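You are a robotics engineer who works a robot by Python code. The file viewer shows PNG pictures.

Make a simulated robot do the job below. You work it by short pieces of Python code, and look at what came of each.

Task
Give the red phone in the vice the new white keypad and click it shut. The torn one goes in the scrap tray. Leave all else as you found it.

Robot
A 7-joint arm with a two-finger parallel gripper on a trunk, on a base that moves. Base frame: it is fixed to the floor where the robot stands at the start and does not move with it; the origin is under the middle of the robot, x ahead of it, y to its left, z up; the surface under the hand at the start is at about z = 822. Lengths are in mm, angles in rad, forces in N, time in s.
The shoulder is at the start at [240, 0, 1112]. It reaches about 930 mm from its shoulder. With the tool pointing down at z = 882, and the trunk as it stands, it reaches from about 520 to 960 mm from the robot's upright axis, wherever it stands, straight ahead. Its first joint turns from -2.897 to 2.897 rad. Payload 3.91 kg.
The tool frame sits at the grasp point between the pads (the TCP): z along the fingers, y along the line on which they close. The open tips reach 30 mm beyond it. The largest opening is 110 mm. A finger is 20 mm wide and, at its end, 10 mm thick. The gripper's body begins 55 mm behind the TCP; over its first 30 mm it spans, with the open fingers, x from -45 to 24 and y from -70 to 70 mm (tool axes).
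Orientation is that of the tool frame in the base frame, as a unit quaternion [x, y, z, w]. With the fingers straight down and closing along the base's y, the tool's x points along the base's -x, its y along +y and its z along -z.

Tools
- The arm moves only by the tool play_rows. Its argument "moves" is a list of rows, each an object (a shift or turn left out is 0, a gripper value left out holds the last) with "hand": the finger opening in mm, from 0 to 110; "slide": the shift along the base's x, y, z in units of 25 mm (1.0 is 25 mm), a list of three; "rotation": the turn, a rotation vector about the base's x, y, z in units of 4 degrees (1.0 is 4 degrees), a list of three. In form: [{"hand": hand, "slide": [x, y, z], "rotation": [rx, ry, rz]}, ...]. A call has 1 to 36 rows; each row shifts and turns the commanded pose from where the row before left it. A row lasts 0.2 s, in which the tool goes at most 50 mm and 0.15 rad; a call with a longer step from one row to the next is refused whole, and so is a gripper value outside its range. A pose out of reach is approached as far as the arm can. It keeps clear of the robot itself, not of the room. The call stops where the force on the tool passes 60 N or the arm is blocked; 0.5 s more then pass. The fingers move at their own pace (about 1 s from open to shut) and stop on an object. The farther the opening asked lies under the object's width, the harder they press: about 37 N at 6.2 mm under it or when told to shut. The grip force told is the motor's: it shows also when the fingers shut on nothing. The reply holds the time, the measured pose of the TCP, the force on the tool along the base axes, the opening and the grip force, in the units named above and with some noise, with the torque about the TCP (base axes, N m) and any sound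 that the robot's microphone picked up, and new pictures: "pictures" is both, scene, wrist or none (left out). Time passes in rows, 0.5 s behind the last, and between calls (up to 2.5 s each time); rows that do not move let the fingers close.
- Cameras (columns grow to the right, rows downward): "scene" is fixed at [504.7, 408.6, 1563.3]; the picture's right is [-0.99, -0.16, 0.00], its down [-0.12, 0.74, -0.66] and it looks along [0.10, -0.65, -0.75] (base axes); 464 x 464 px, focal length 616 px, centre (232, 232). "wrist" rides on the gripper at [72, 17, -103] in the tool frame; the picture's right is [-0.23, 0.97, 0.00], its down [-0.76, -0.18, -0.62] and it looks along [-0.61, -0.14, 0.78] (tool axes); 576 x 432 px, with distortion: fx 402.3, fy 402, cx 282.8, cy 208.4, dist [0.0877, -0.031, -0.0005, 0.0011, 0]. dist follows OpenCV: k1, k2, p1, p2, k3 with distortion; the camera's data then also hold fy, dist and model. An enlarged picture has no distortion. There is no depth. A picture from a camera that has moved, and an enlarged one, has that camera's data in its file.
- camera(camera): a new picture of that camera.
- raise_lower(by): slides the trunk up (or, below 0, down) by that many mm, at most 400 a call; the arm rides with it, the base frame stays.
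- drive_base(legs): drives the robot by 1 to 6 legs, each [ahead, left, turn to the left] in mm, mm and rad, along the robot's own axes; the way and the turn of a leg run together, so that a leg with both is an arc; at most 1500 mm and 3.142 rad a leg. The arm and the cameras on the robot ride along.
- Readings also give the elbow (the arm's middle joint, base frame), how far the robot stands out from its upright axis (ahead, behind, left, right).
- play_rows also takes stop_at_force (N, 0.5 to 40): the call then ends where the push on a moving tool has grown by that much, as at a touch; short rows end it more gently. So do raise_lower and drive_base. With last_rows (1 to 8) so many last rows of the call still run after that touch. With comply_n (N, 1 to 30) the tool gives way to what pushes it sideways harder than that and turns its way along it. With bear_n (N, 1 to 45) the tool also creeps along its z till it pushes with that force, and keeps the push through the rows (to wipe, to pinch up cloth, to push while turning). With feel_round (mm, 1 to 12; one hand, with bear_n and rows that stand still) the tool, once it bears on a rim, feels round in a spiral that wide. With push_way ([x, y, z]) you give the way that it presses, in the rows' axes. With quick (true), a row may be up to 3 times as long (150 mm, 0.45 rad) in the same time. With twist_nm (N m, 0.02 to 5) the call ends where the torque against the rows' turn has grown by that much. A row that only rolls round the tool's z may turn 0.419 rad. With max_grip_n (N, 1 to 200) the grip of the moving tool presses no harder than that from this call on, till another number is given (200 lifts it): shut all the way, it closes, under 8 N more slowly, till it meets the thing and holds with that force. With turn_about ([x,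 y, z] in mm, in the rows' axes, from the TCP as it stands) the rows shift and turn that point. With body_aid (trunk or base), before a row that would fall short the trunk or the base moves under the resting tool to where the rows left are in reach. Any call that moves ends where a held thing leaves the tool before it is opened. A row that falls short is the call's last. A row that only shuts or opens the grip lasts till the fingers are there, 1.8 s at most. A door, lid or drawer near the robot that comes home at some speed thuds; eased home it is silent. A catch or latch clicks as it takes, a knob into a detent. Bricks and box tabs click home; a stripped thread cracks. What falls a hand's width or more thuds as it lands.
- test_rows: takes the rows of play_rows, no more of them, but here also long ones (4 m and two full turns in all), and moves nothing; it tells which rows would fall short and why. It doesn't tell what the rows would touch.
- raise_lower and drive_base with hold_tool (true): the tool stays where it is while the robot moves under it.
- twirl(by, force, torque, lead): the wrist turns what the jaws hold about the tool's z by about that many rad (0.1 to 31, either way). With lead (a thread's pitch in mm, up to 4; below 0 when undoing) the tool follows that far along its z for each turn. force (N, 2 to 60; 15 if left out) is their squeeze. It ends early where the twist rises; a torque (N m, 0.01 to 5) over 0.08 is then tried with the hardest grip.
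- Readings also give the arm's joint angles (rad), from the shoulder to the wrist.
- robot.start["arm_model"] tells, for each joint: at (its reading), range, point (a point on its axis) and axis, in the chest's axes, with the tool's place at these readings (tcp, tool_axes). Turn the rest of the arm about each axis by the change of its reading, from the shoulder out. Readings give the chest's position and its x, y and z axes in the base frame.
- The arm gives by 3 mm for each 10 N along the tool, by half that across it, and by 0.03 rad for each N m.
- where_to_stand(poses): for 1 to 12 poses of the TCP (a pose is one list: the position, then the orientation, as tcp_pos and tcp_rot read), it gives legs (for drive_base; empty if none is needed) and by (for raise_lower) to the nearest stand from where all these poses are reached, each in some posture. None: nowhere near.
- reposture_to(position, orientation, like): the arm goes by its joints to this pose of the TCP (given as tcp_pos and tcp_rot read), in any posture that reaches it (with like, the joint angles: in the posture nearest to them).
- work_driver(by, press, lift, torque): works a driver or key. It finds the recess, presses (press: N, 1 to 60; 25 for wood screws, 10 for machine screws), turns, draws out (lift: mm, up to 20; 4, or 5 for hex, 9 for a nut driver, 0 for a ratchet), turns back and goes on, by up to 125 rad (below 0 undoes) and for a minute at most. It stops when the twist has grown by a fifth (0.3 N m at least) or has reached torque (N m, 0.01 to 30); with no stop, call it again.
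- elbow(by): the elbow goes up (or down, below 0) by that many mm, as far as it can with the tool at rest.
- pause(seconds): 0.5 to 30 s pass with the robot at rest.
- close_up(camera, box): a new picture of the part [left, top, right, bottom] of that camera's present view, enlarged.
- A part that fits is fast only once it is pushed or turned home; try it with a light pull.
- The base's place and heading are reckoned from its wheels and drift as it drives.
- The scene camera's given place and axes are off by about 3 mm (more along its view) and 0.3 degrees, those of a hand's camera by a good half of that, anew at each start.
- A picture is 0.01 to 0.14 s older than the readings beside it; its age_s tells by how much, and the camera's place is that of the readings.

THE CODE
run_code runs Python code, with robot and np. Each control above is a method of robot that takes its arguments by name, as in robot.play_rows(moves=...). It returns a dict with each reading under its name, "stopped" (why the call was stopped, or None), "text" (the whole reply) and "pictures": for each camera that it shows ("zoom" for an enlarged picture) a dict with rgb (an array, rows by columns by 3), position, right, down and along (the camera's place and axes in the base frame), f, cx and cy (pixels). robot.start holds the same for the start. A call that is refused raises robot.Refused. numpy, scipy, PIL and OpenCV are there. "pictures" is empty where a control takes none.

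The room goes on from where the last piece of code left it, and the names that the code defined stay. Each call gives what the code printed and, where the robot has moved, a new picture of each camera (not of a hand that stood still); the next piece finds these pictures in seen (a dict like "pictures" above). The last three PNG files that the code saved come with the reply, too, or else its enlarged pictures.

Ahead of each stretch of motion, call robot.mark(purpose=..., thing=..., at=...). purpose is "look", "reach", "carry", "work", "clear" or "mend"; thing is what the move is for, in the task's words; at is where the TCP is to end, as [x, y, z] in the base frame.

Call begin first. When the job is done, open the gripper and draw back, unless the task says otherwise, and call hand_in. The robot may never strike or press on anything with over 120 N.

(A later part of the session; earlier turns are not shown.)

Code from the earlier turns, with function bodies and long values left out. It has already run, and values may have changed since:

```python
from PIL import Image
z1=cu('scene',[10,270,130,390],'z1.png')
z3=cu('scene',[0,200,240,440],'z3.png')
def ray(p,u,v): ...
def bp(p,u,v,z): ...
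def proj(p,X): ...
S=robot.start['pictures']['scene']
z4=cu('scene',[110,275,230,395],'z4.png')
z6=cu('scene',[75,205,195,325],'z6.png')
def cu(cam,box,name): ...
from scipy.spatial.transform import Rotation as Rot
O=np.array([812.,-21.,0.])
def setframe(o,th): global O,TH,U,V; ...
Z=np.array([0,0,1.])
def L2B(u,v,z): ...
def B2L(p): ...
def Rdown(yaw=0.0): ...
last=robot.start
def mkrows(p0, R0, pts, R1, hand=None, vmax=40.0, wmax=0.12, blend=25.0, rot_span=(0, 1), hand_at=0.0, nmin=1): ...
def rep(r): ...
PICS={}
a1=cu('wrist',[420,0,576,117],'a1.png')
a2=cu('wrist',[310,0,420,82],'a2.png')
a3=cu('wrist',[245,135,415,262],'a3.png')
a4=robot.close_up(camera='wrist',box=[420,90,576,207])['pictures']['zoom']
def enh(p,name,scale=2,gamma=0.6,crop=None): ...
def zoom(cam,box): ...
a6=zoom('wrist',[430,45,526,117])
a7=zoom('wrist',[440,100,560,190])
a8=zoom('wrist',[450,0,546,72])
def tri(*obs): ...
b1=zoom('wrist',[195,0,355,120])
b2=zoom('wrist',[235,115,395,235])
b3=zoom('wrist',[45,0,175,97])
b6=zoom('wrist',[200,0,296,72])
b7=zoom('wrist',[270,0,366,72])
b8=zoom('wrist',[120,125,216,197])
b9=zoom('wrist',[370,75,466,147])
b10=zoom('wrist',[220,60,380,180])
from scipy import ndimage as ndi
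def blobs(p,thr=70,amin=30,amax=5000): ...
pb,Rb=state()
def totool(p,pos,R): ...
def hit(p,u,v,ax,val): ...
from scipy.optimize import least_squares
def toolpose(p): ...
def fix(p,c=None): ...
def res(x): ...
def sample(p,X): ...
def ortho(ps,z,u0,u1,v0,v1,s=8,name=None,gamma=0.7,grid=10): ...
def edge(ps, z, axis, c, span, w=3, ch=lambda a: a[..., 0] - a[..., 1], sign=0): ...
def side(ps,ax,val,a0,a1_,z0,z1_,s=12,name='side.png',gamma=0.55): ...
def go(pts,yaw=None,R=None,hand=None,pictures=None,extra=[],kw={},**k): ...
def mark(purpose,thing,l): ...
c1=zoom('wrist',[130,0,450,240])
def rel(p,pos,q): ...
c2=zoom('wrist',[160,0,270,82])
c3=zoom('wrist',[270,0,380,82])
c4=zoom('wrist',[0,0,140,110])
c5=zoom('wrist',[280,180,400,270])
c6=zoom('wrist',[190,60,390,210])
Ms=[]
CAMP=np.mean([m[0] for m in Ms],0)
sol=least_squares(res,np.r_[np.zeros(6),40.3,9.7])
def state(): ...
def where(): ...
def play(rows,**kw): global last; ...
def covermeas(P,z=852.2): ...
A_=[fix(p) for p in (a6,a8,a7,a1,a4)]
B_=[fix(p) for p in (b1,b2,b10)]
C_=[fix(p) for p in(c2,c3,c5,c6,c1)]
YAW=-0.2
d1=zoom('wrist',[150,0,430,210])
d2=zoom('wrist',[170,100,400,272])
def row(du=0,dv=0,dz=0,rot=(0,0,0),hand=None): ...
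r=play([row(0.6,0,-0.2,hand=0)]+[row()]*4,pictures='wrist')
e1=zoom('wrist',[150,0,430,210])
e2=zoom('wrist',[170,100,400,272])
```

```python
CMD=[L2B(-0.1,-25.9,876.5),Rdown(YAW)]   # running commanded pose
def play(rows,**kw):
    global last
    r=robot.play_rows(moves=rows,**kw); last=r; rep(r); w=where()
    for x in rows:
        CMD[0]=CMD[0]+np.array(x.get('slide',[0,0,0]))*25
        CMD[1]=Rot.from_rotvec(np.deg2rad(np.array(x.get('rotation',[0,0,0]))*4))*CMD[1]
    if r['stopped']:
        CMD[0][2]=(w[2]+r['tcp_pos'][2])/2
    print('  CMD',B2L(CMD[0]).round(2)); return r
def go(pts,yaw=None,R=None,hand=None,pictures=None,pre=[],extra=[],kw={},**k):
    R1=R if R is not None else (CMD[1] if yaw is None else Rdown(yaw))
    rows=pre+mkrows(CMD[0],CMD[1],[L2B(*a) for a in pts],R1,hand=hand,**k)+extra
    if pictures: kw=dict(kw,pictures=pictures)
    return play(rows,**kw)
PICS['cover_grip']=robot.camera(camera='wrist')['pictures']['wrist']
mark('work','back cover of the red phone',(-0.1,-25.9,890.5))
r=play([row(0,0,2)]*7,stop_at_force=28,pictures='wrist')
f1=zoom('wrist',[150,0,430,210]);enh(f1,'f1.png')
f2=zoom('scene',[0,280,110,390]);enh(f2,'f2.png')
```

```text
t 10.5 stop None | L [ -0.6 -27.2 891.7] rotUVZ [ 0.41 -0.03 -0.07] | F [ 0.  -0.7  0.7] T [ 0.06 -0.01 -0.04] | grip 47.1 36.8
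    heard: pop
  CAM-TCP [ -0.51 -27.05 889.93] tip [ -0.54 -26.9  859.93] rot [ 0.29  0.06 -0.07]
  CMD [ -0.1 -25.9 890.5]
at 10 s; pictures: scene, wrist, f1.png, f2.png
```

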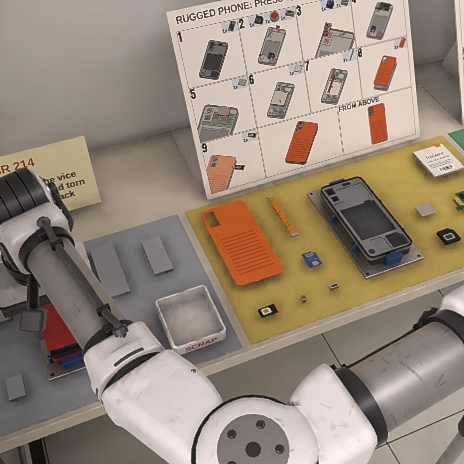

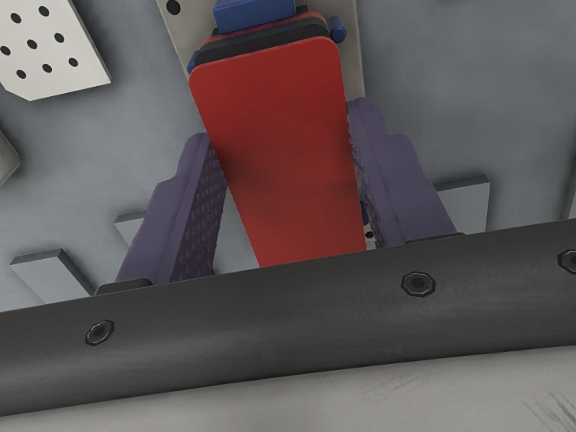

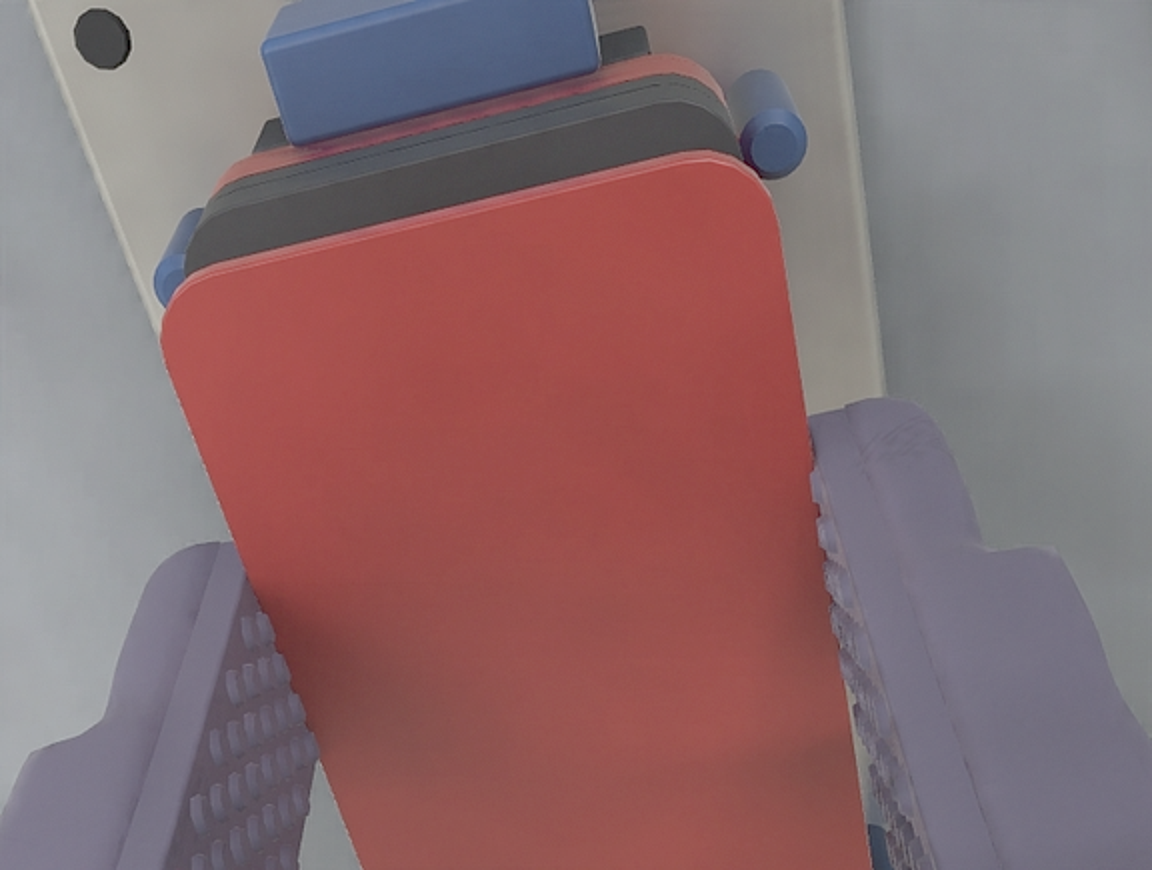

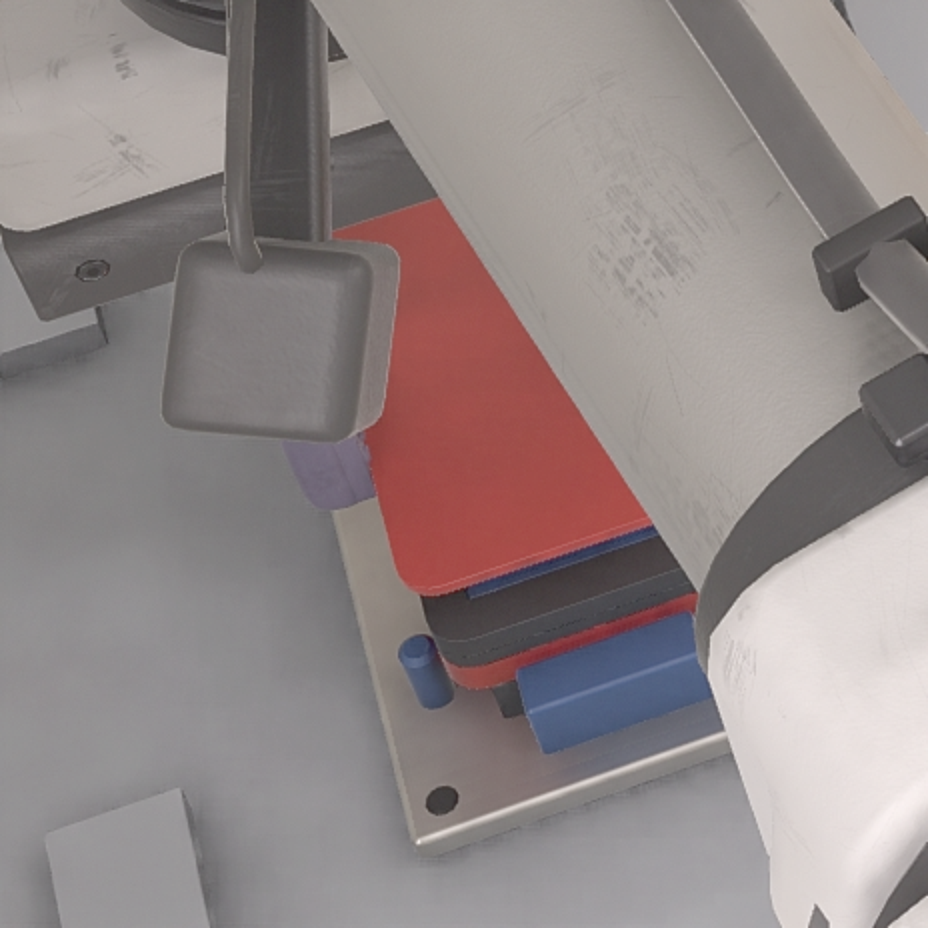

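```python
_=ortho([fix(PICS['b'])],827.5,-220,220,-110,160,s=2.5,name='o1.png',grid=20)
_=ortho([z6,z4,z1,z3,S],828,-140,220,-110,160,s=3,name='o2.png',grid=20)
f3=zoom('wrist',[420,140,576,257]); f4=zoom('wrist',[0,190,160,310])
i1=ortho([fix(f3)],827.5,-140,-50,0,90,s=5)
i2=ortho([fix(a3)],827.5,50,190,0,130,s=5)
im=np.zeros((650,450+700,3),np.uint8);im[:450,:450]=i1;im[:,450:]=i2;Image.fromarray(im).save('o3.png')
```

```text
at 10 s; pictures: o1.png, o2.png, o3.png
```

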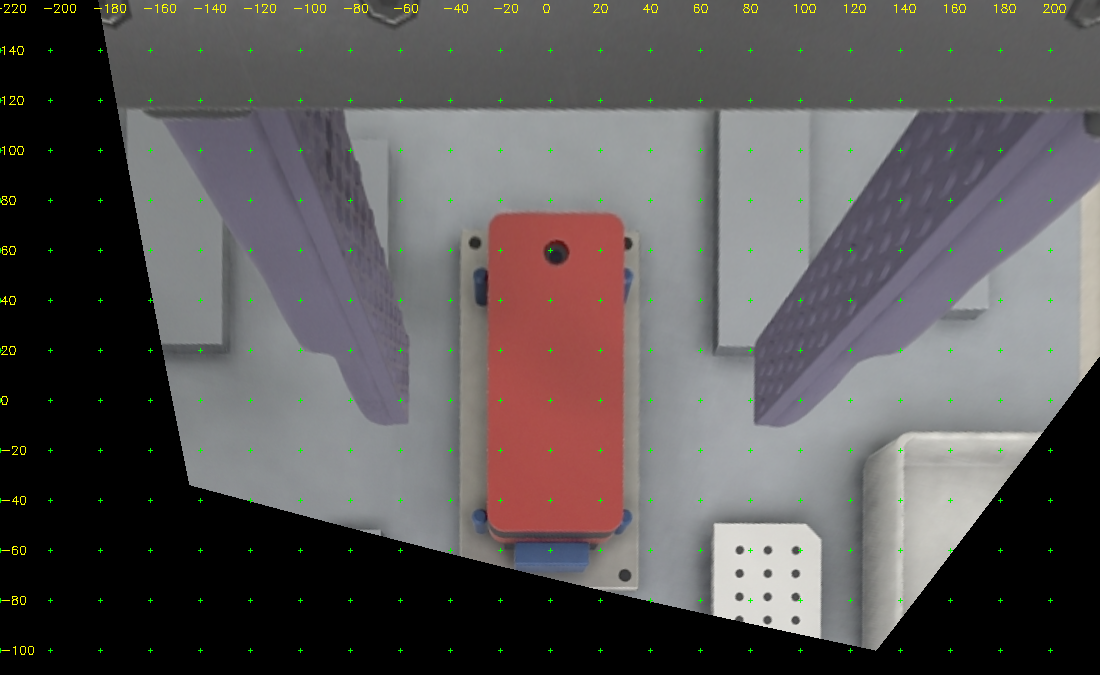

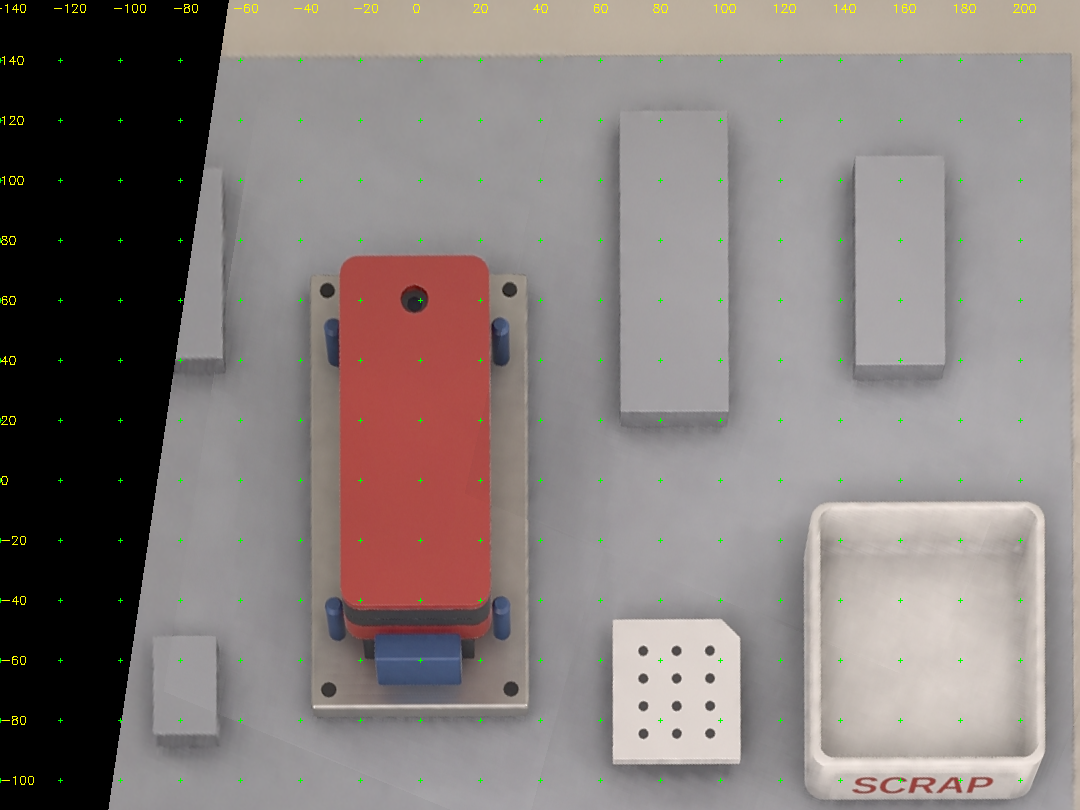

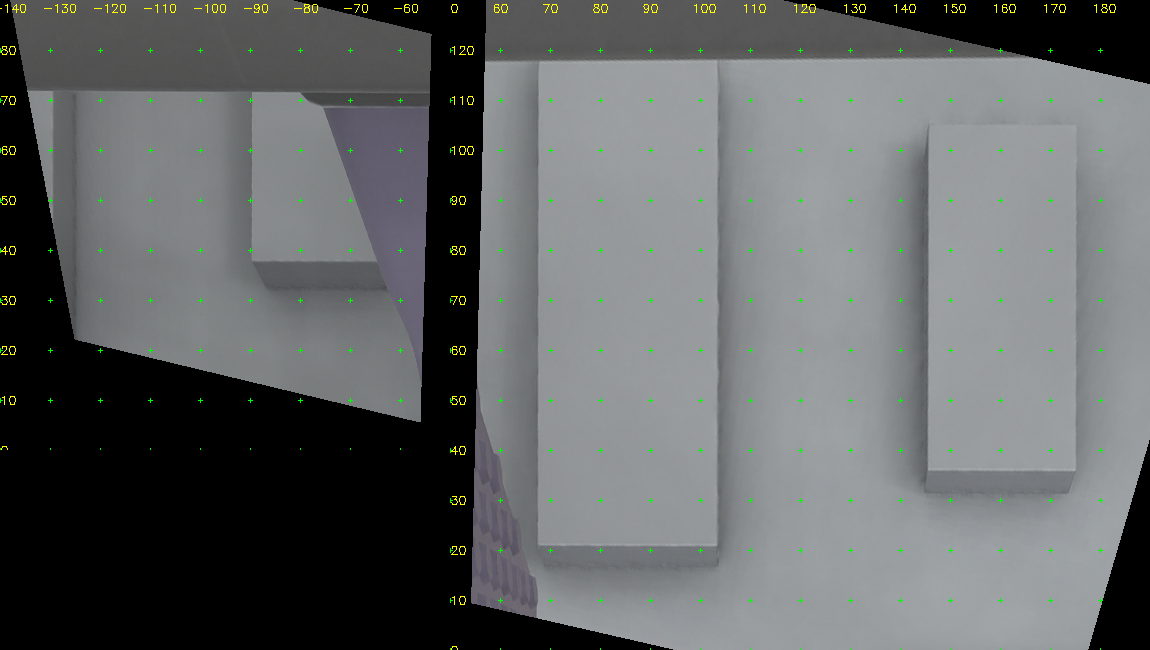

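```python
mark('carry','back cover of the red phone',(160.2,48.4,853.8))
r=go([(-0.1,-25.9,903),(160.2,48.4,903),(160.2,48.4,858)],vmax=35,blend=25,pictures='wrist')
r=play([row(0,0,-1)]*6,stop_at_force=2.5,pictures='wrist')
h1=zoom('scene',[15,272,125,382]);enh(h1,'h1.png')
h2=zoom('wrist',[150,0,430,210]);enh(h2,'h2.png')
```

```text
t 12.6 stop None | L [160.17  47.98 857.7 ] rotUVZ [ 0.11 -0.2  -0.07] | F [ 0.2 -1.3 -1.2] T [-0.04  0.01  0.02] | grip 47.1 36.6
  CAM-TCP [161.5   48.86 857.21] tip [161.65  48.92 827.21] rot [ 0.11 -0.29 -0.12]
  CMD [160.2  48.4 858. ]
t 14.1 stop None | L [159.22  47.39 854.2 ] rotUVZ [ 0.21 -0.14 -0.07] | F [ 0.5 -0.8 -0.4] T [-0.02 -0.02  0.02] | grip 47.1 36.8
  CAM-TCP [160.31  47.24 851.85] tip [160.44  47.28 821.85] rot [ 0.08 -0.24 -0.1 ]
  CMD [160.2  48.4 852. ]
at 14 s; pictures: scene, wrist, h1.png, h2.png
```

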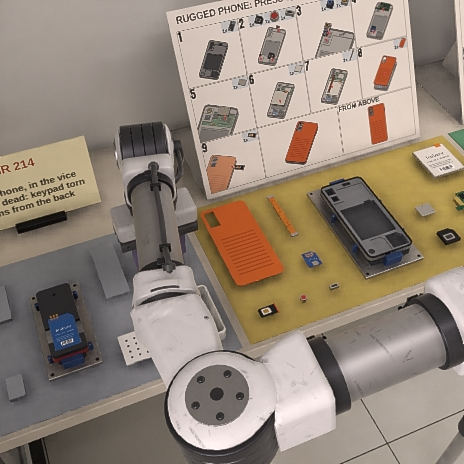

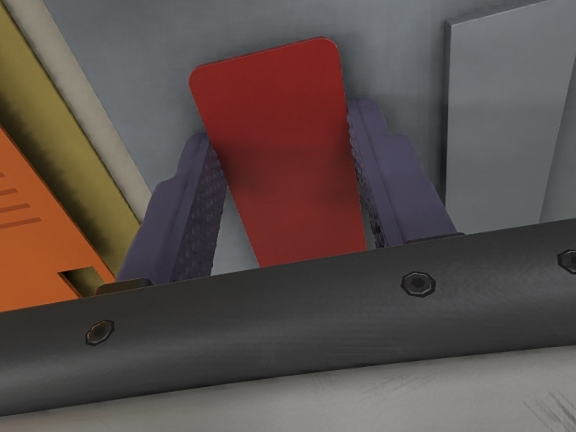

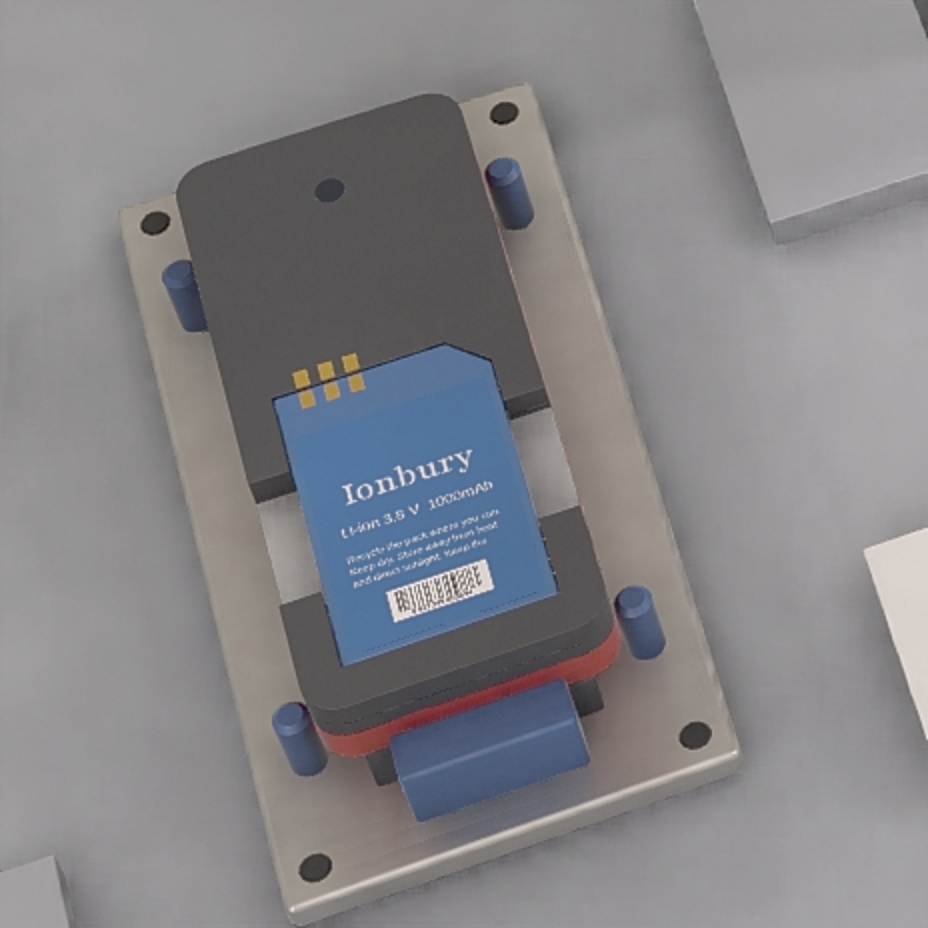

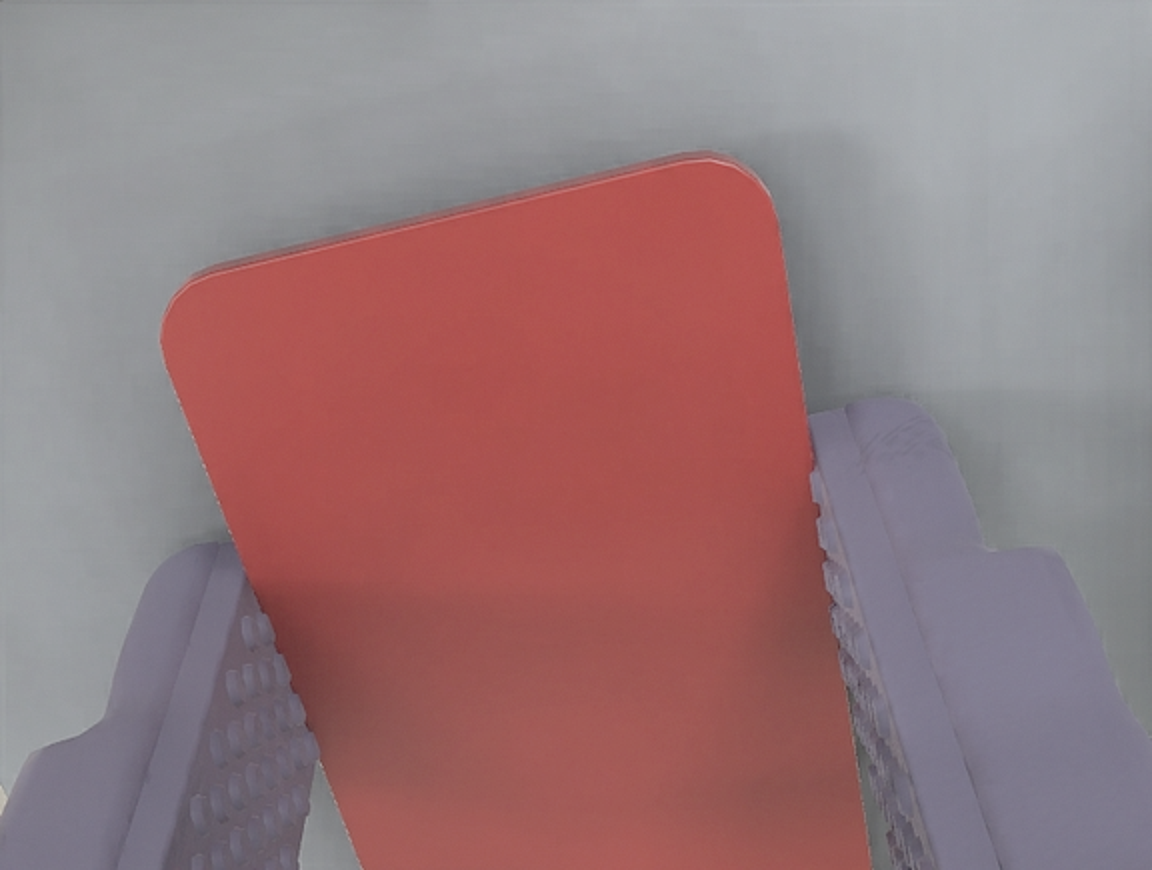

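```python
h3=zoom('wrist',[400,0,576,132]);h4=zoom('wrist',[400,90,576,222])
gray=lambda a:a.mean(-1)
for z in (825,826,827,828):
    P=[fix(h3),fix(h4)]
    print(z,edge(P,z,0,103,[50,60,70,80],4,ch=gray,sign=-1)[:,1],edge(P,z,0,67,[70,80,90,100],4,ch=gray,sign=1)[:,1],edge(P,z,1,21,[90,95],3,ch=gray,sign=1)[:,1],'| a',edge([fix(a3)],z,0,103,[50,80],4,ch=gray,sign=-1)[:,1],edge([fix(a3)],z,0,67,[50,80],4,ch=gray,sign=1)[:,1],edge([fix(a3)],z,1,21,[90,95],3,ch=gray,sign=1)[:,1])
enh(h3,'h3.png')
```

```text
825 [103.3  103.4  103.45 103.4 ] [67.1  67.15 67.15 67.2 ] [20.25 20.25] | a [103.3  103.45] [67.2 67.2] [22.45 22.4 ]
826 [103.65 103.7  103.75 103.75] [67.7  67.7  67.75 67.75] [19.9 19.9] | a [103.35 103.5 ] [67.35 67.4 ] [21.8  21.75]
827 [103.95 104.   104.05 104.05] [68.3  68.3  68.35 68.35] [19.55 19.55] | a [103.4  103.55] [67.5 67.6] [21.15 21.1 ]
828 [104.3  104.35 104.35 104.35] [68.9  68.95 68.95 69.  ] [19.2 19.2] | a [103.5 103.6] [67.7 67.8] [20.5  20.45]
at 14 s; pictures: h3.png
```

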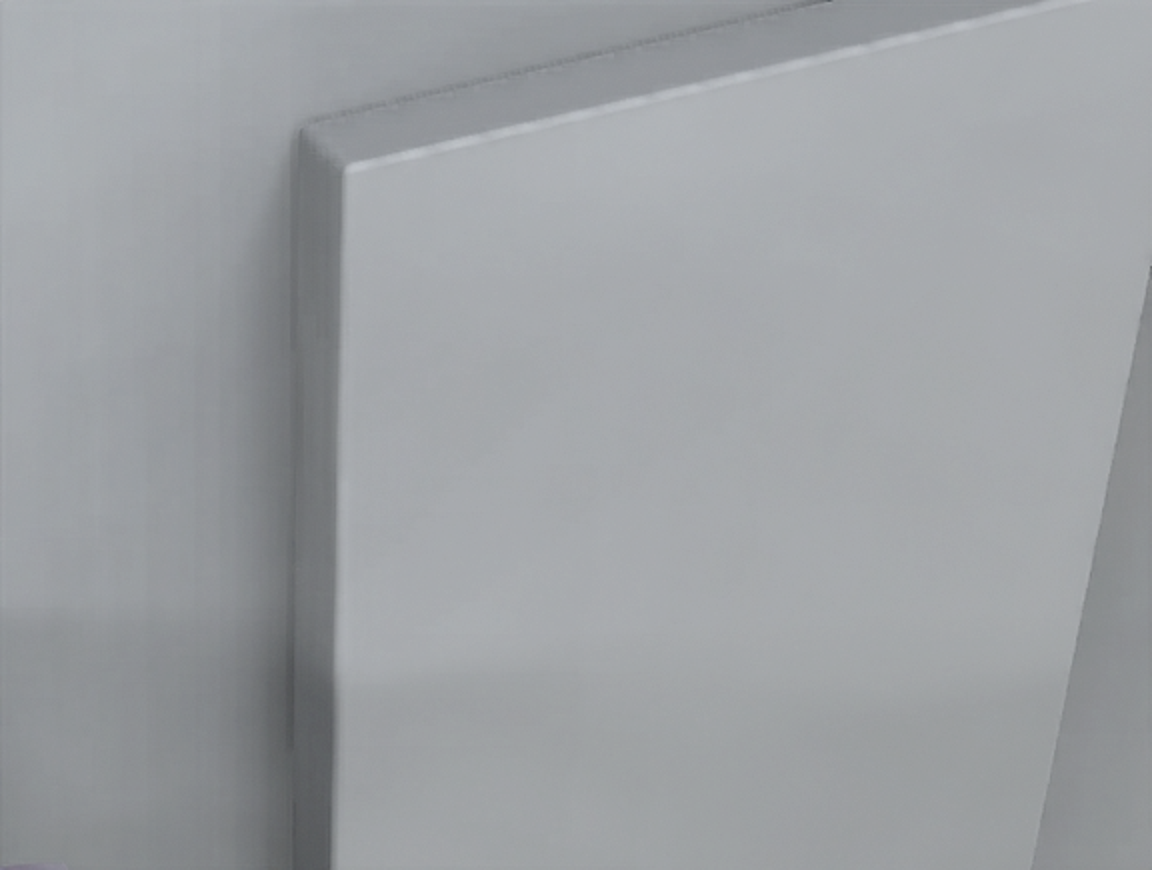

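```python
r=play([row(0,0,-0.75)]*2+[row()]*2,stop_at_force=2.5)
```

```text
t 15.1 stop stopped in row 3: the force on the tool changed by as much as was asked; the commanded pose now lies on the row's line, as far along as the tool got | L [159.17  47.3  854.2 ] rotUVZ [ 0.21 -0.14 -0.07] | F [ 0.4 -0.6  1.2] T [-0.03  0.02  0.01] | grip 47.1 36.3
    stopped in row 3: the force on the tool changed by as much as was asked; the commanded pose now lies on the row's line, as far along as the tool got
  CAM-TCP [160.3   47.23 851.84] tip [160.43  47.27 821.85] rot [ 0.07 -0.24 -0.1 ]
  CMD [160.2   48.4  853.02]
at 15 s; pictures: scene, wrist
```

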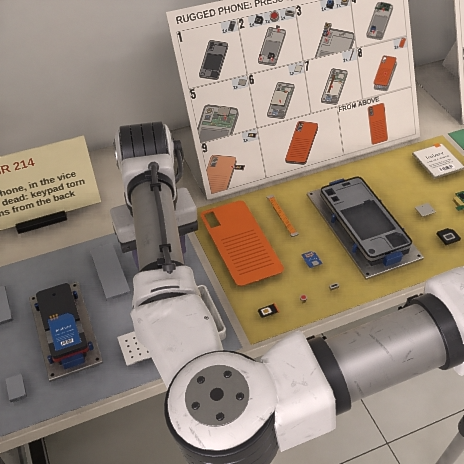

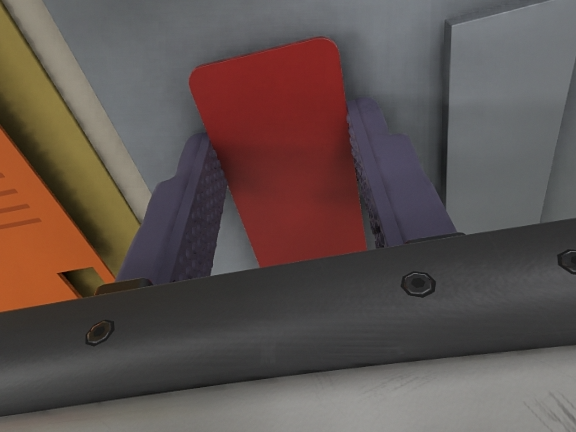

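```python
CMD[0][2]=852.3
COVER_REST=B2L(CMD[0]).copy(); PICS['cover_rest']=robot.camera(camera='wrist')['pictures']['wrist']
mark('clear','back cover of the red phone',(160.2,48.4,872))
r=play([row(hand=58),row(0,0,5),row(0,0,15)],pictures='wrist')
PICS['cover_left']=r['pictures']['wrist']
mark('reach','battery of the red phone',(0.1,-25.8,876))
r=go([(160.2,48.4,903),(0.1,-25.8,903),(0.1,-25.8,888)],hand=44,hand_at=0.3,vmax=35,blend=25,pictures='wrist')
i1=zoom('wrist',[150,0,430,210]);enh(i1,'i1.png')
i2=zoom('wrist',[170,100,400,272]);enh(i2,'i2.png')
i3=zoom('scene',[110,205,210,305]);enh(i3,'i3.png',scale=1)
```

```text
t 16.6 stop None | L [160.3   46.85 872.5 ] rotUVZ [ 0.11 -0.2  -0.17] | F [ 0.1 -0.2 -0.1] T [-0.    0.04 -0.01] | grip 58.1 0.0
  CAM-TCP [159.98  47.32 871.55] tip [160.13  47.39 841.55] rot [ 0.14 -0.3  -0.22]
  CMD [160.2  48.4 872.3]
t 18.7 stop None | L [ -0.88 -27.84 887.7 ] rotUVZ [ 0.11 -0.2  -0.17] | F [0.2 0.8 0. ] T [-0.02  0.03 -0.07] | grip 44.0 0.1
  CAM-TCP [ -0.1  -27.23 888.07] tip [  0.03 -27.15 858.07] rot [ 0.17 -0.25 -0.19]
  CMD [  0.1 -25.8 888. ]
at 19 s; pictures: scene, wrist, i1.png, i2.png, i3.png
```

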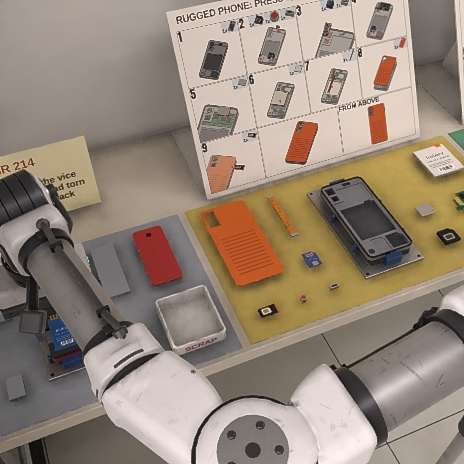

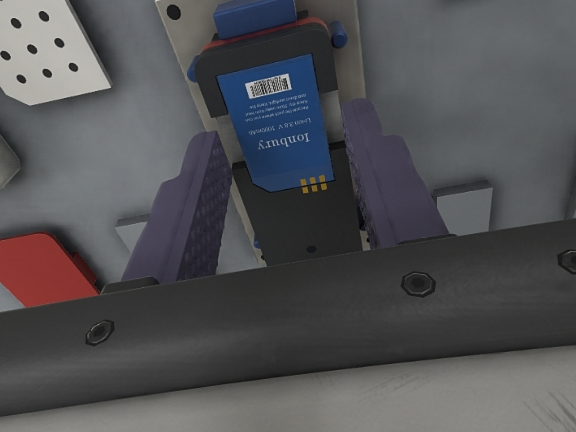

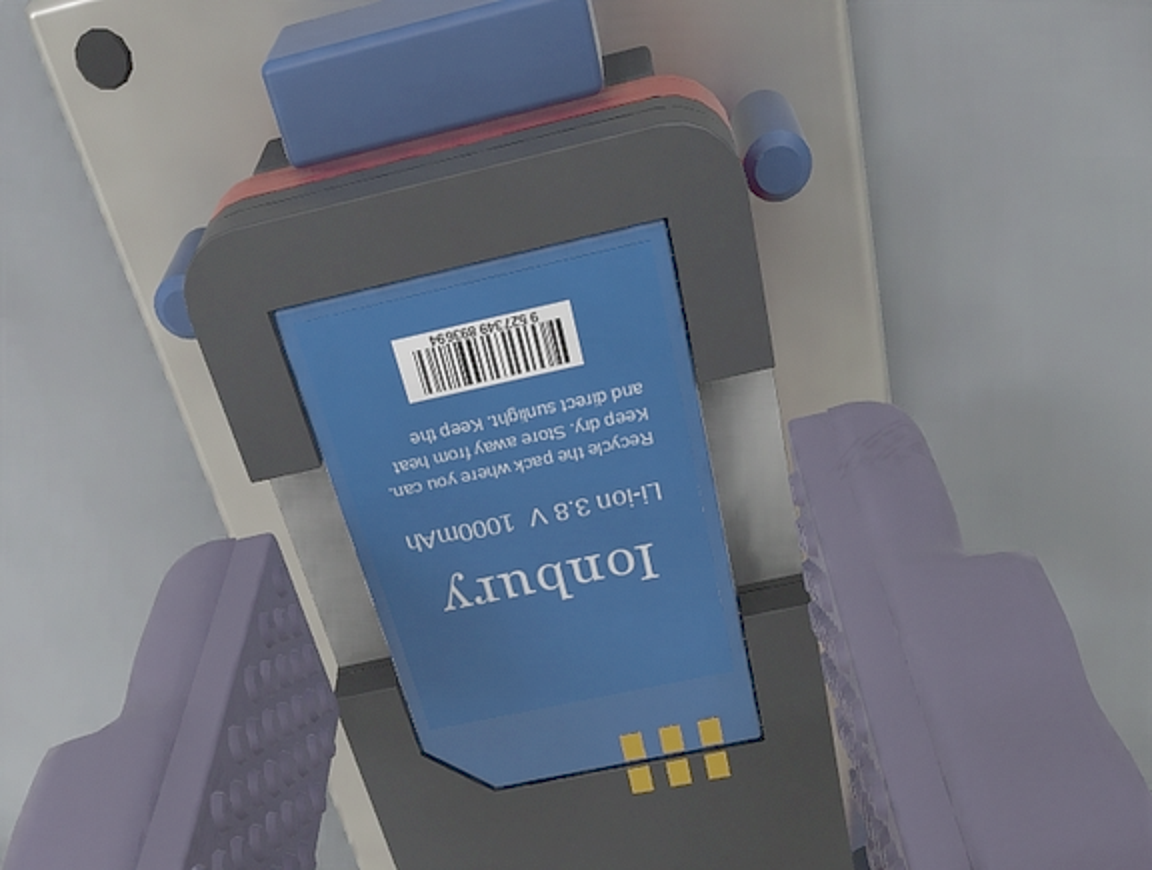

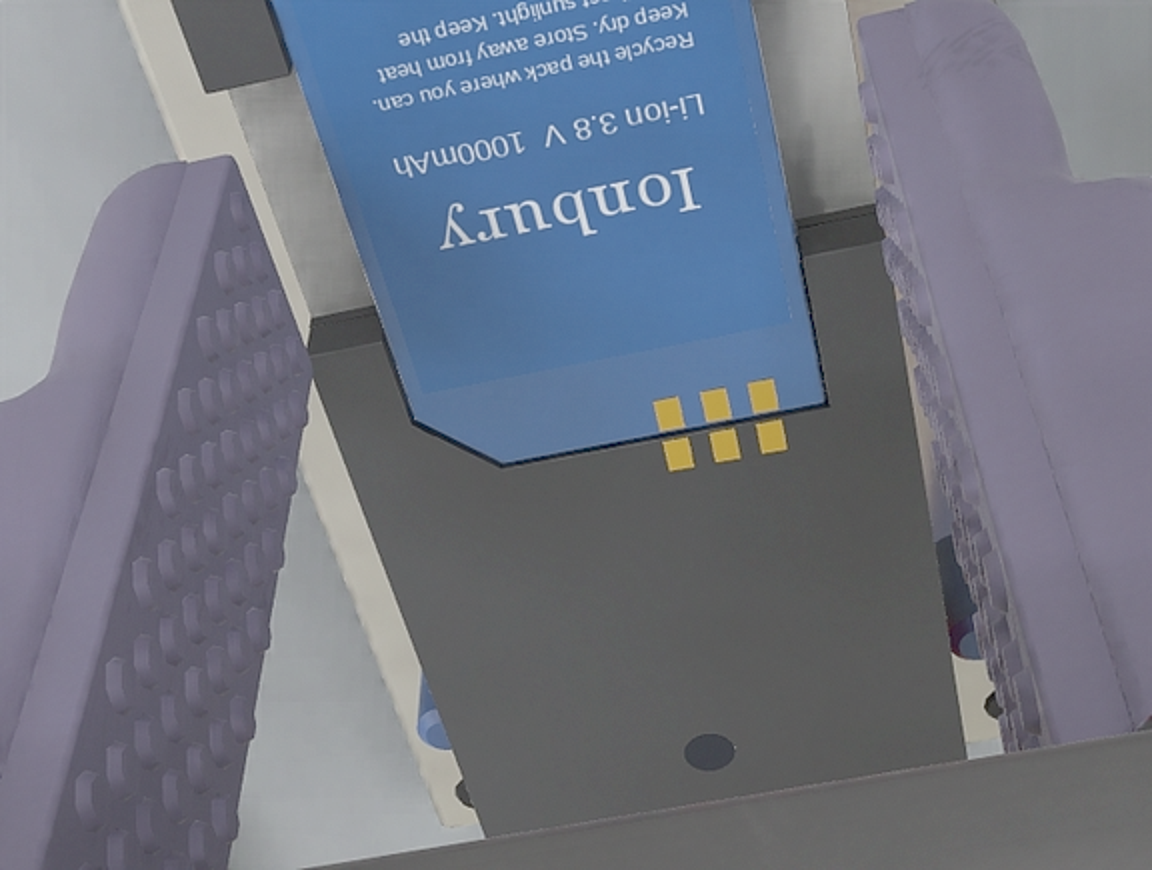

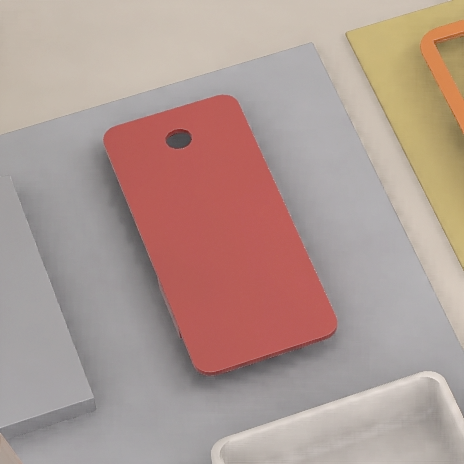

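```python
def shift(p,d,rv=None):
    q=dict(p); q['position']=p['position']+d[0]*U+d[1]*V+d[2]*Z
    if rv is not None:
        dR=Rot.from_rotvec(np.deg2rad(rv[0]*U+rv[1]*V+rv[2]*Z))
        for k in('right','down','along'): q[k]=dR.apply(p[k])
    return q
def patch(p,c,h=6,s=10):
    t=np.arange(-h,h+1e-6,1/s);uu,vv=np.meshgrid(c[0]+t,c[1]+t)
    return sample(p,O+uu[...,None]*U+vv[...,None]*V+c[2]*Z),uu,vv
def det_disc(p,c,rad):
    im,uu,vv=patch(p,c,h=rad+2.6)
    g=im.mean(2); nan=np.isnan(g)
    if nan.mean()>0.4: return None
    lo,hi=np.nanpercentile(g,4),np.nanpercentile(g,75)
    if hi-lo<25: return None
    lab,n=ndi.label(np.nan_to_num(g,nan=255)<(lo+hi)/2); bad=ndi.binary_dilation(np.pad(nan,1,constant_values=True))[1:-1,1:-1]
    for i in range(1,n+1):
        m=lab==i
        if abs(m.sum()/100/(np.pi*rad**2)-1)<0.25 and not (m&bad).any(): return np.array([uu[m].mean(),vv[m].mean(),c[2]])
def det_pin(p,c):
    im,uu,vv=patch(p,c,h=5.5)
    if np.isnan(im).any(): return None
    g=ndi.gaussian_filter(im.mean(2),0.8);gy,gx=np.gradient(g)
    an=np.linspace(0,2*np.pi,60,endpoint=False);best=(0,)
    def score(x,y,r=20.):
        X,Y=55+x+r*np.cos(an),55+y+r*np.sin(an)
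        d=np.abs(ndi.map_coordinates(gx,[Y,X],order=1)*np.cos(an)+ndi.map_coordinates(gy,[Y,X],order=1)*np.sin(an))
        return np.sqrt(np.minimum(d,4)).mean()
    for x in range(-26,27,2):
        for y in range(-26,27,2):
            best=max(best,(score(x,y),x,y))
    _,x0,y0=best
    for x in np.arange(-2,2.1,.4):
        for y in np.arange(-2,2.1,.4): best=max(best,(score(x0+x,y0+y),x0+x,y0+y))
    s_,x,y=best
    m=np.hypot(uu-c[0]-x/10,vv-c[1]-y/10)<2.3
    if ((im[...,2]-im[...,0])[m]>8).mean()<0.97 or s_<0.7: return None
    return np.array([c[0]+x/10,c[1]+y/10,c[2]])
LM={'S1':(np.array([30.4,-70.2,825.5]),2.5),'S2':(np.array([-30.6,-70.0,825.5]),2.5),'S3':(np.array([-30.2,62.5,825.5]),2.5),'S4':(np.array([30.8,62.3,825.5]),2.5),
    'P1':(np.array([-27.3,-50.8,840.]),0),'P2':(np.array([27.3,-51.,840.]),0),'P3':(np.array([-27.,43.,840.]),0)}
for i in (0,2):
    for j in (0,2): LM['K%d%d'%(i,j)]=(np.array([74.3+11*i,-61.4-9.1*j,831.5]),1.7)
def detect(ps,names=None):
    out={}
    for n,(c,rad) in LM.items():
        if names and n not in names: continue
        for p in ps:
            X=det_disc(p,c,rad) if rad else det_pin(p,c)
            if X is not None:
                d=L2B(*X)-p['position']; out[n]=(p['position'],d/np.linalg.norm(d),X);break
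    return out
views={'a':[a8,a2,a1],'b':[b6,b7,b3,b1,b2],'c':[c2,c3,c4,c5,c1],'d':[d1,d2],'e':[e1,e2,PICS['cover_grip']],'f':[f1],'i':[i1,i2,zoom('wrist',[0,0,140,110])]}
det={k:detect([fix(p) for p in v]) for k,v in views.items()}
for k,d in det.items(): print(k,{n:x[2][:2].round(2).tolist() for n,x in d.items()})
```

```text
a {'K00': [74.23, -61.26], 'K02': [74.21, -79.47], 'K20': [96.27, -61.31], 'K22': [96.24, -79.53]}
b {'S1': [30.42, -69.79], 'S3': [-30.05, 64.24], 'S4': [31.7, 63.97], 'K00': [74.27, -61.13], 'K02': [74.17, -79.4], 'K20': [96.35, -61.22], 'K22': [96.24, -79.5]}
c {'S1': [29.98, -70.77], 'S3': [-30.53, 63.44], 'K00': [73.88, -62.08], 'K02': [73.78, -80.38], 'K20': [96.02, -62.17]}
d {'S1': [30.87, -70.97], 'P1': [-27.1, -51.6]}
e {'S1': [30.51, -69.73], 'P1': [-27.3, -50.36], 'K00': [74.35, -61.01], 'K02': [74.24, -79.29]}
f {'S1': [30.85, -71.42]}
i {'S1': [31.6, -70.48], 'P1': [-26.02, -51.12], 'K00': [75.32, -61.83], 'K02': [75.2, -80.05], 'K20': [97.34, -61.91]}
at 19 s; pictures: 114_zoom.png
```

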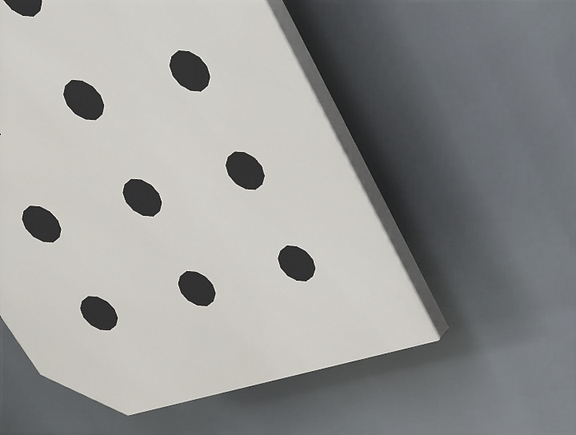

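```python
def det_pin(p,c,dbg=False):
    im,uu,vv=patch(p,c,h=5.5)
    if np.isnan(im).any(): return None
    g=ndi.gaussian_filter(im.mean(2),0.8);gy,gx=np.gradient(g)
    blue=ndi.uniform_filter(((im[...,2]-im[...,0])>8).astype(float),35)
    an=np.linspace(0,2*np.pi,60,endpoint=False);best=(0,0,0)
    def score(x,y,r=20.):
        X,Y=55+x+r*np.cos(an),55+y+r*np.sin(an)
        d=np.abs(ndi.map_coordinates(gx,[Y,X],order=1)*np.cos(an)+ndi.map_coordinates(gy,[Y,X],order=1)*np.sin(an))
        return np.sqrt(np.minimum(d,3)).mean()
    for x in range(-26,27,1):
        for y in range(-26,27,1):
            if blue[55+y,55+x]>0.97: best=max(best,(score(x,y),x,y))
    _,x0,y0=best
    if best[0]==0: return None
    for x in np.arange(-1,1.1,.25):
        for y in np.arange(-1,1.1,.25): best=max(best,(score(x0+x,y0+y),x0+x,y0+y))
    s_,x,y=best
    if dbg: print(s_)
    if s_<0.5: return None
    return np.array([c[0]+x/10,c[1]+y/10,c[2]])
for n in('P2','P3','S4'): LM.pop(n)
det={k:detect([fix(p) for p in v]) for k,v in views.items()}
p=fix(a8); det['a']['S1']=(p['position'],ray(p,39.5,18),np.zeros(3))
for k,d in det.items(): print(k,{n:x[2][:2].round(2).tolist() for n,x in d.items() if n[0]!='K'})
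names=[n for n in LM if any(n in d for d in det.values())];vk=list(det)
def rayres(X,pos,d,dp,rv):
    d=Rot.from_rotvec(np.deg2rad(rv[0]*U+rv[1]*V+rv[2]*Z)).apply(d)
    return np.cross(L2B(*X)-(pos+dp[0]*U+dp[1]*V+dp[2]*Z),d)
def bres(x):
    Ls=x[:3*len(names)].reshape(-1,3);Ps=x[3*len(names):].reshape(-1,6);r=[]
    for k,P in zip(vk,Ps):
        r+=list(P[:3]/0.7)+list(P[3:]/0.05)
        for n,(pos,d,_) in det[k].items(): r+=list(rayres(Ls[names.index(n)],pos,d,P[:3],P[3:])/0.06)
    for n,L in zip(names,Ls): r.append((L[2]-LM[n][0][2])/1.5)
    r.append((Ls[names.index('S1')][2]-Ls[names.index('S3')][2])/0.05)
    return np.array(r)
s_=least_squares(bres,np.r_[np.concatenate([LM[n][0] for n in names]),np.zeros(6*len(vk))],loss='soft_l1')
Ls=s_.x[:3*len(names)].reshape(-1,3);Ps=s_.x[3*len(names):].reshape(-1,6)
for n,L in zip(names,Ls): print(n,L.round(2))
for k,P in zip(vk,Ps): print(k,P.round(2))
print(np.abs(bres(s_.x)).max(),bres(s_.x).std())
```

```text
a {'S1': [0.0, 0.0]}
b {'S1': [30.42, -69.79], 'S3': [-30.05, 64.24], 'P1': [-27.38, -50.35]}
c {'S1': [29.98, -70.77], 'S3': [-30.53, 63.44], 'P1': [-27.88, -51.22]}
d {'S1': [30.87, -70.97], 'P1': [-27.1, -51.6]}
e {'S1': [30.51, -69.73], 'P1': [-27.3, -50.35]}
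f {'S1': [30.85, -71.42], 'P1': [-26.62, -52.12]}
i {'S1': [31.6, -70.48], 'P1': [-26.0, -51.12]}
S1 [ 30.56 -70.49 825.82]
S3 [-29.78  63.15 825.82]
P1 [-27.13 -50.9  839.58]
K00 [ 74.36 -61.79 831.68]
K02 [ 74.3  -80.01 831.59]
K20 [ 96.37 -61.88 831.73]
K22 [ 96.33 -80.08 831.64]
a [ 0.07 -0.47 -0.02 -0.01  0.   -0.02]
b [ 0.23 -0.52 -0.25 -0.02 -0.01  0.02]
c [ 0.75  0.32 -0.36  0.01 -0.01  0.03]
d [-0.04  0.65 -0.4   0.    0.01 -0.02]
e [ 0.18 -0.65 -0.1  -0.01  0.   -0.02]
f [-0.41  0.83  0.75  0.01  0.    0.  ]
i [-1.05 -0.02  0.37 -0.    0.    0.01]
1.4962398303312605 0.31633760524658744
at 19 s; pictures: none, as the robot has not moved
```

```python
for n,L in zip(names,Ls): LM[n]=(L.copy(),LM[n][1])
S2c=LM.pop('S2')
VP={k:P for k,P in zip(vk,Ps)}
def zoom_at(W,pts,margin=12,minw=96):
    uv=proj(W,[L2B(*p) for p in pts]);lo=uv.min(0)-margin;hi=uv.max(0)+margin
    w=min(576,max(minw,hi[0]-lo[0],(hi[1]-lo[1])*4/3));h=w*.75;c=(lo+hi)/2
    l=np.clip(c[0]-w/2,0,576-w);t=np.clip(c[1]-h/2,0,432-h)
    return zoom('wrist',[l,t,l+w,t+h])
class Loc: pass
def locate(verbose=True):
    raw=robot.camera(camera='wrist')['pictures']['wrist'];W=fix(raw);obs={}
    for n,(c,rad) in LM.items():
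        if (L2B(*c)-W['position'])@W['along']<=0: continue
        uv=proj(W,L2B(*c))[0]
        if 4<uv[0]<572 and 4<uv[1]<300:
            obs.update(detect([fix(zoom_at(W,[c],minw=120)),W],[n]))
    def f(P):
        r=list(P[:3]/0.8)+list(P[3:]/0.03)
        for n,(pos,d,_) in obs.items(): r+=list(rayres(LM[n][0],pos,d,P[:3],P[3:])/0.06)
        return np.array(r)
    s=least_squares(f,np.zeros(6),loss='soft_l1');P=s.x
    L=Loc();L.P=P;L.fx=lambda p:shift(fix(p),P[:3],P[3:]);pos,R=toolpose(raw)
    L.R=R;L.tcp=B2L(pos)+P[:3];L.tip=B2L(pos+R.apply([0,0,30]))+P[:3];e=np.rad2deg((R*Rdown().inv()).as_rotvec());L.rot=np.array([e@U,e@V,e[2]])
    L.W=L.fx(raw);L.zoom=lambda pts,**k:L.fx(zoom_at(L.W,pts,**k))
    if verbose: print('  LOC',list(obs),'res',np.abs(f(P)[6:]).max().round(1) if obs else None,'corr',P[:3].round(2),'tcp',L.tcp.round(2),'tip',L.tip.round(2),'rot',L.rot.round(2),'| tcp-cmd',(L.tcp-B2L(CMD[0])).round(2))
    return L
def tiles(L,z,u0,u1,v0,v1,n=2):
    vs=np.linspace(v0,v1,n+1)
    return [L.zoom([(u0,vs[i],z),(u1,vs[i],z),(u0,vs[i+1],z),(u1,vs[i+1],z)]) for i in range(n)]+[L.W]
L=locate()
vfx=lambda k,p:shift(fix(p),VP[k][:3],VP[k][3:])
for z in (852,852.5,853):
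    print(z)
    for k,ps in (('a',(a6,a8,a7,a1,a4)),('b',(b1,b2,b10)),('e',(e1,e2))): covermeas([vfx(k,p) for p in ps],z)
pos,R=toolpose(PICS['cover_grip']);print('cover grip tcp',B2L(pos)+VP['e'][:3])
T=tiles(L,850,-28,28,-62,20,3);T_batt=T
_=ortho(T,850.5,-32,32,-66,20,s=11,name='o1.png',grid=5)
side([vfx('a',p) for p in (a6,a8,a7,a1,a4)],0,24.3,-70,20,830,858,name='s1.png')
```

```text
LOC ['S1', 'P1', 'K00', 'K02', 'K20'] res 0.7 corr [-1.06 -0.04  0.33] tcp [ -1.16 -27.27 888.4 ] tip [ -1.03 -27.19 858.4 ] rot [ 0.17 -0.25 -0.19] | tcp-cmd [-1.26 -1.47  0.4 ]
852
left [-24.15 -24.15 -24.1  -24.1 ] right [24.75 24.75 24.85 22.9  22.55 23.05] near [-59.9  -59.95 -59.95]
left [-23.8  -23.8  -23.65 -23.65 -23.6  -23.6 ] right [24.5  24.5  24.65 24.7  24.7  24.8 ] near [-59.9  -59.95 -60.  ]
left [-24.   -24.   -23.8  -23.75 -23.7  -23.7 ] right [24.4  24.4  24.65 24.7  24.8  24.85] near [-59.8  -59.9  -59.95]
852.5
left [-23.85 -23.85 -23.8  -23.8 ] right [24.95 24.95 25.05 22.95 22.75 21.1 ] near [-60.05 -60.1  -60.15]
left [-23.8  -23.75 -23.65 -23.6  -23.6  -23.55] right [24.4  24.4  24.55 24.6  24.6  24.7 ] near [-60.05 -60.1  -60.15]
left [-24.   -23.95 -23.75 -23.75 -23.7  -23.65] right [24.25 24.25 24.5  24.55 24.6  24.7 ] near [-59.95 -60.05 -60.1 ]
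853
left [-23.55 -23.55 -23.5  -23.5 ] right [25.15 25.15 25.25 22.95 25.35 21.3 ] near [-60.25 -60.3  -60.35]
left [-23.75 -23.75 -23.6  -23.6  -23.55 -23.55] right [24.3  24.3  24.45 24.5  24.5  24.6 ] near [-60.2  -60.25 -60.25]
left [-23.95 -23.95 -23.75 -23.7  -23.65 -23.65] right [24.05 24.1  24.35 24.4  24.45 24.55] near [-60.1  -60.2  -60.25]
cover grip tcp [ -0.079 -25.974 876.304]
at 19 s; pictures: o1.png, s1.png
```

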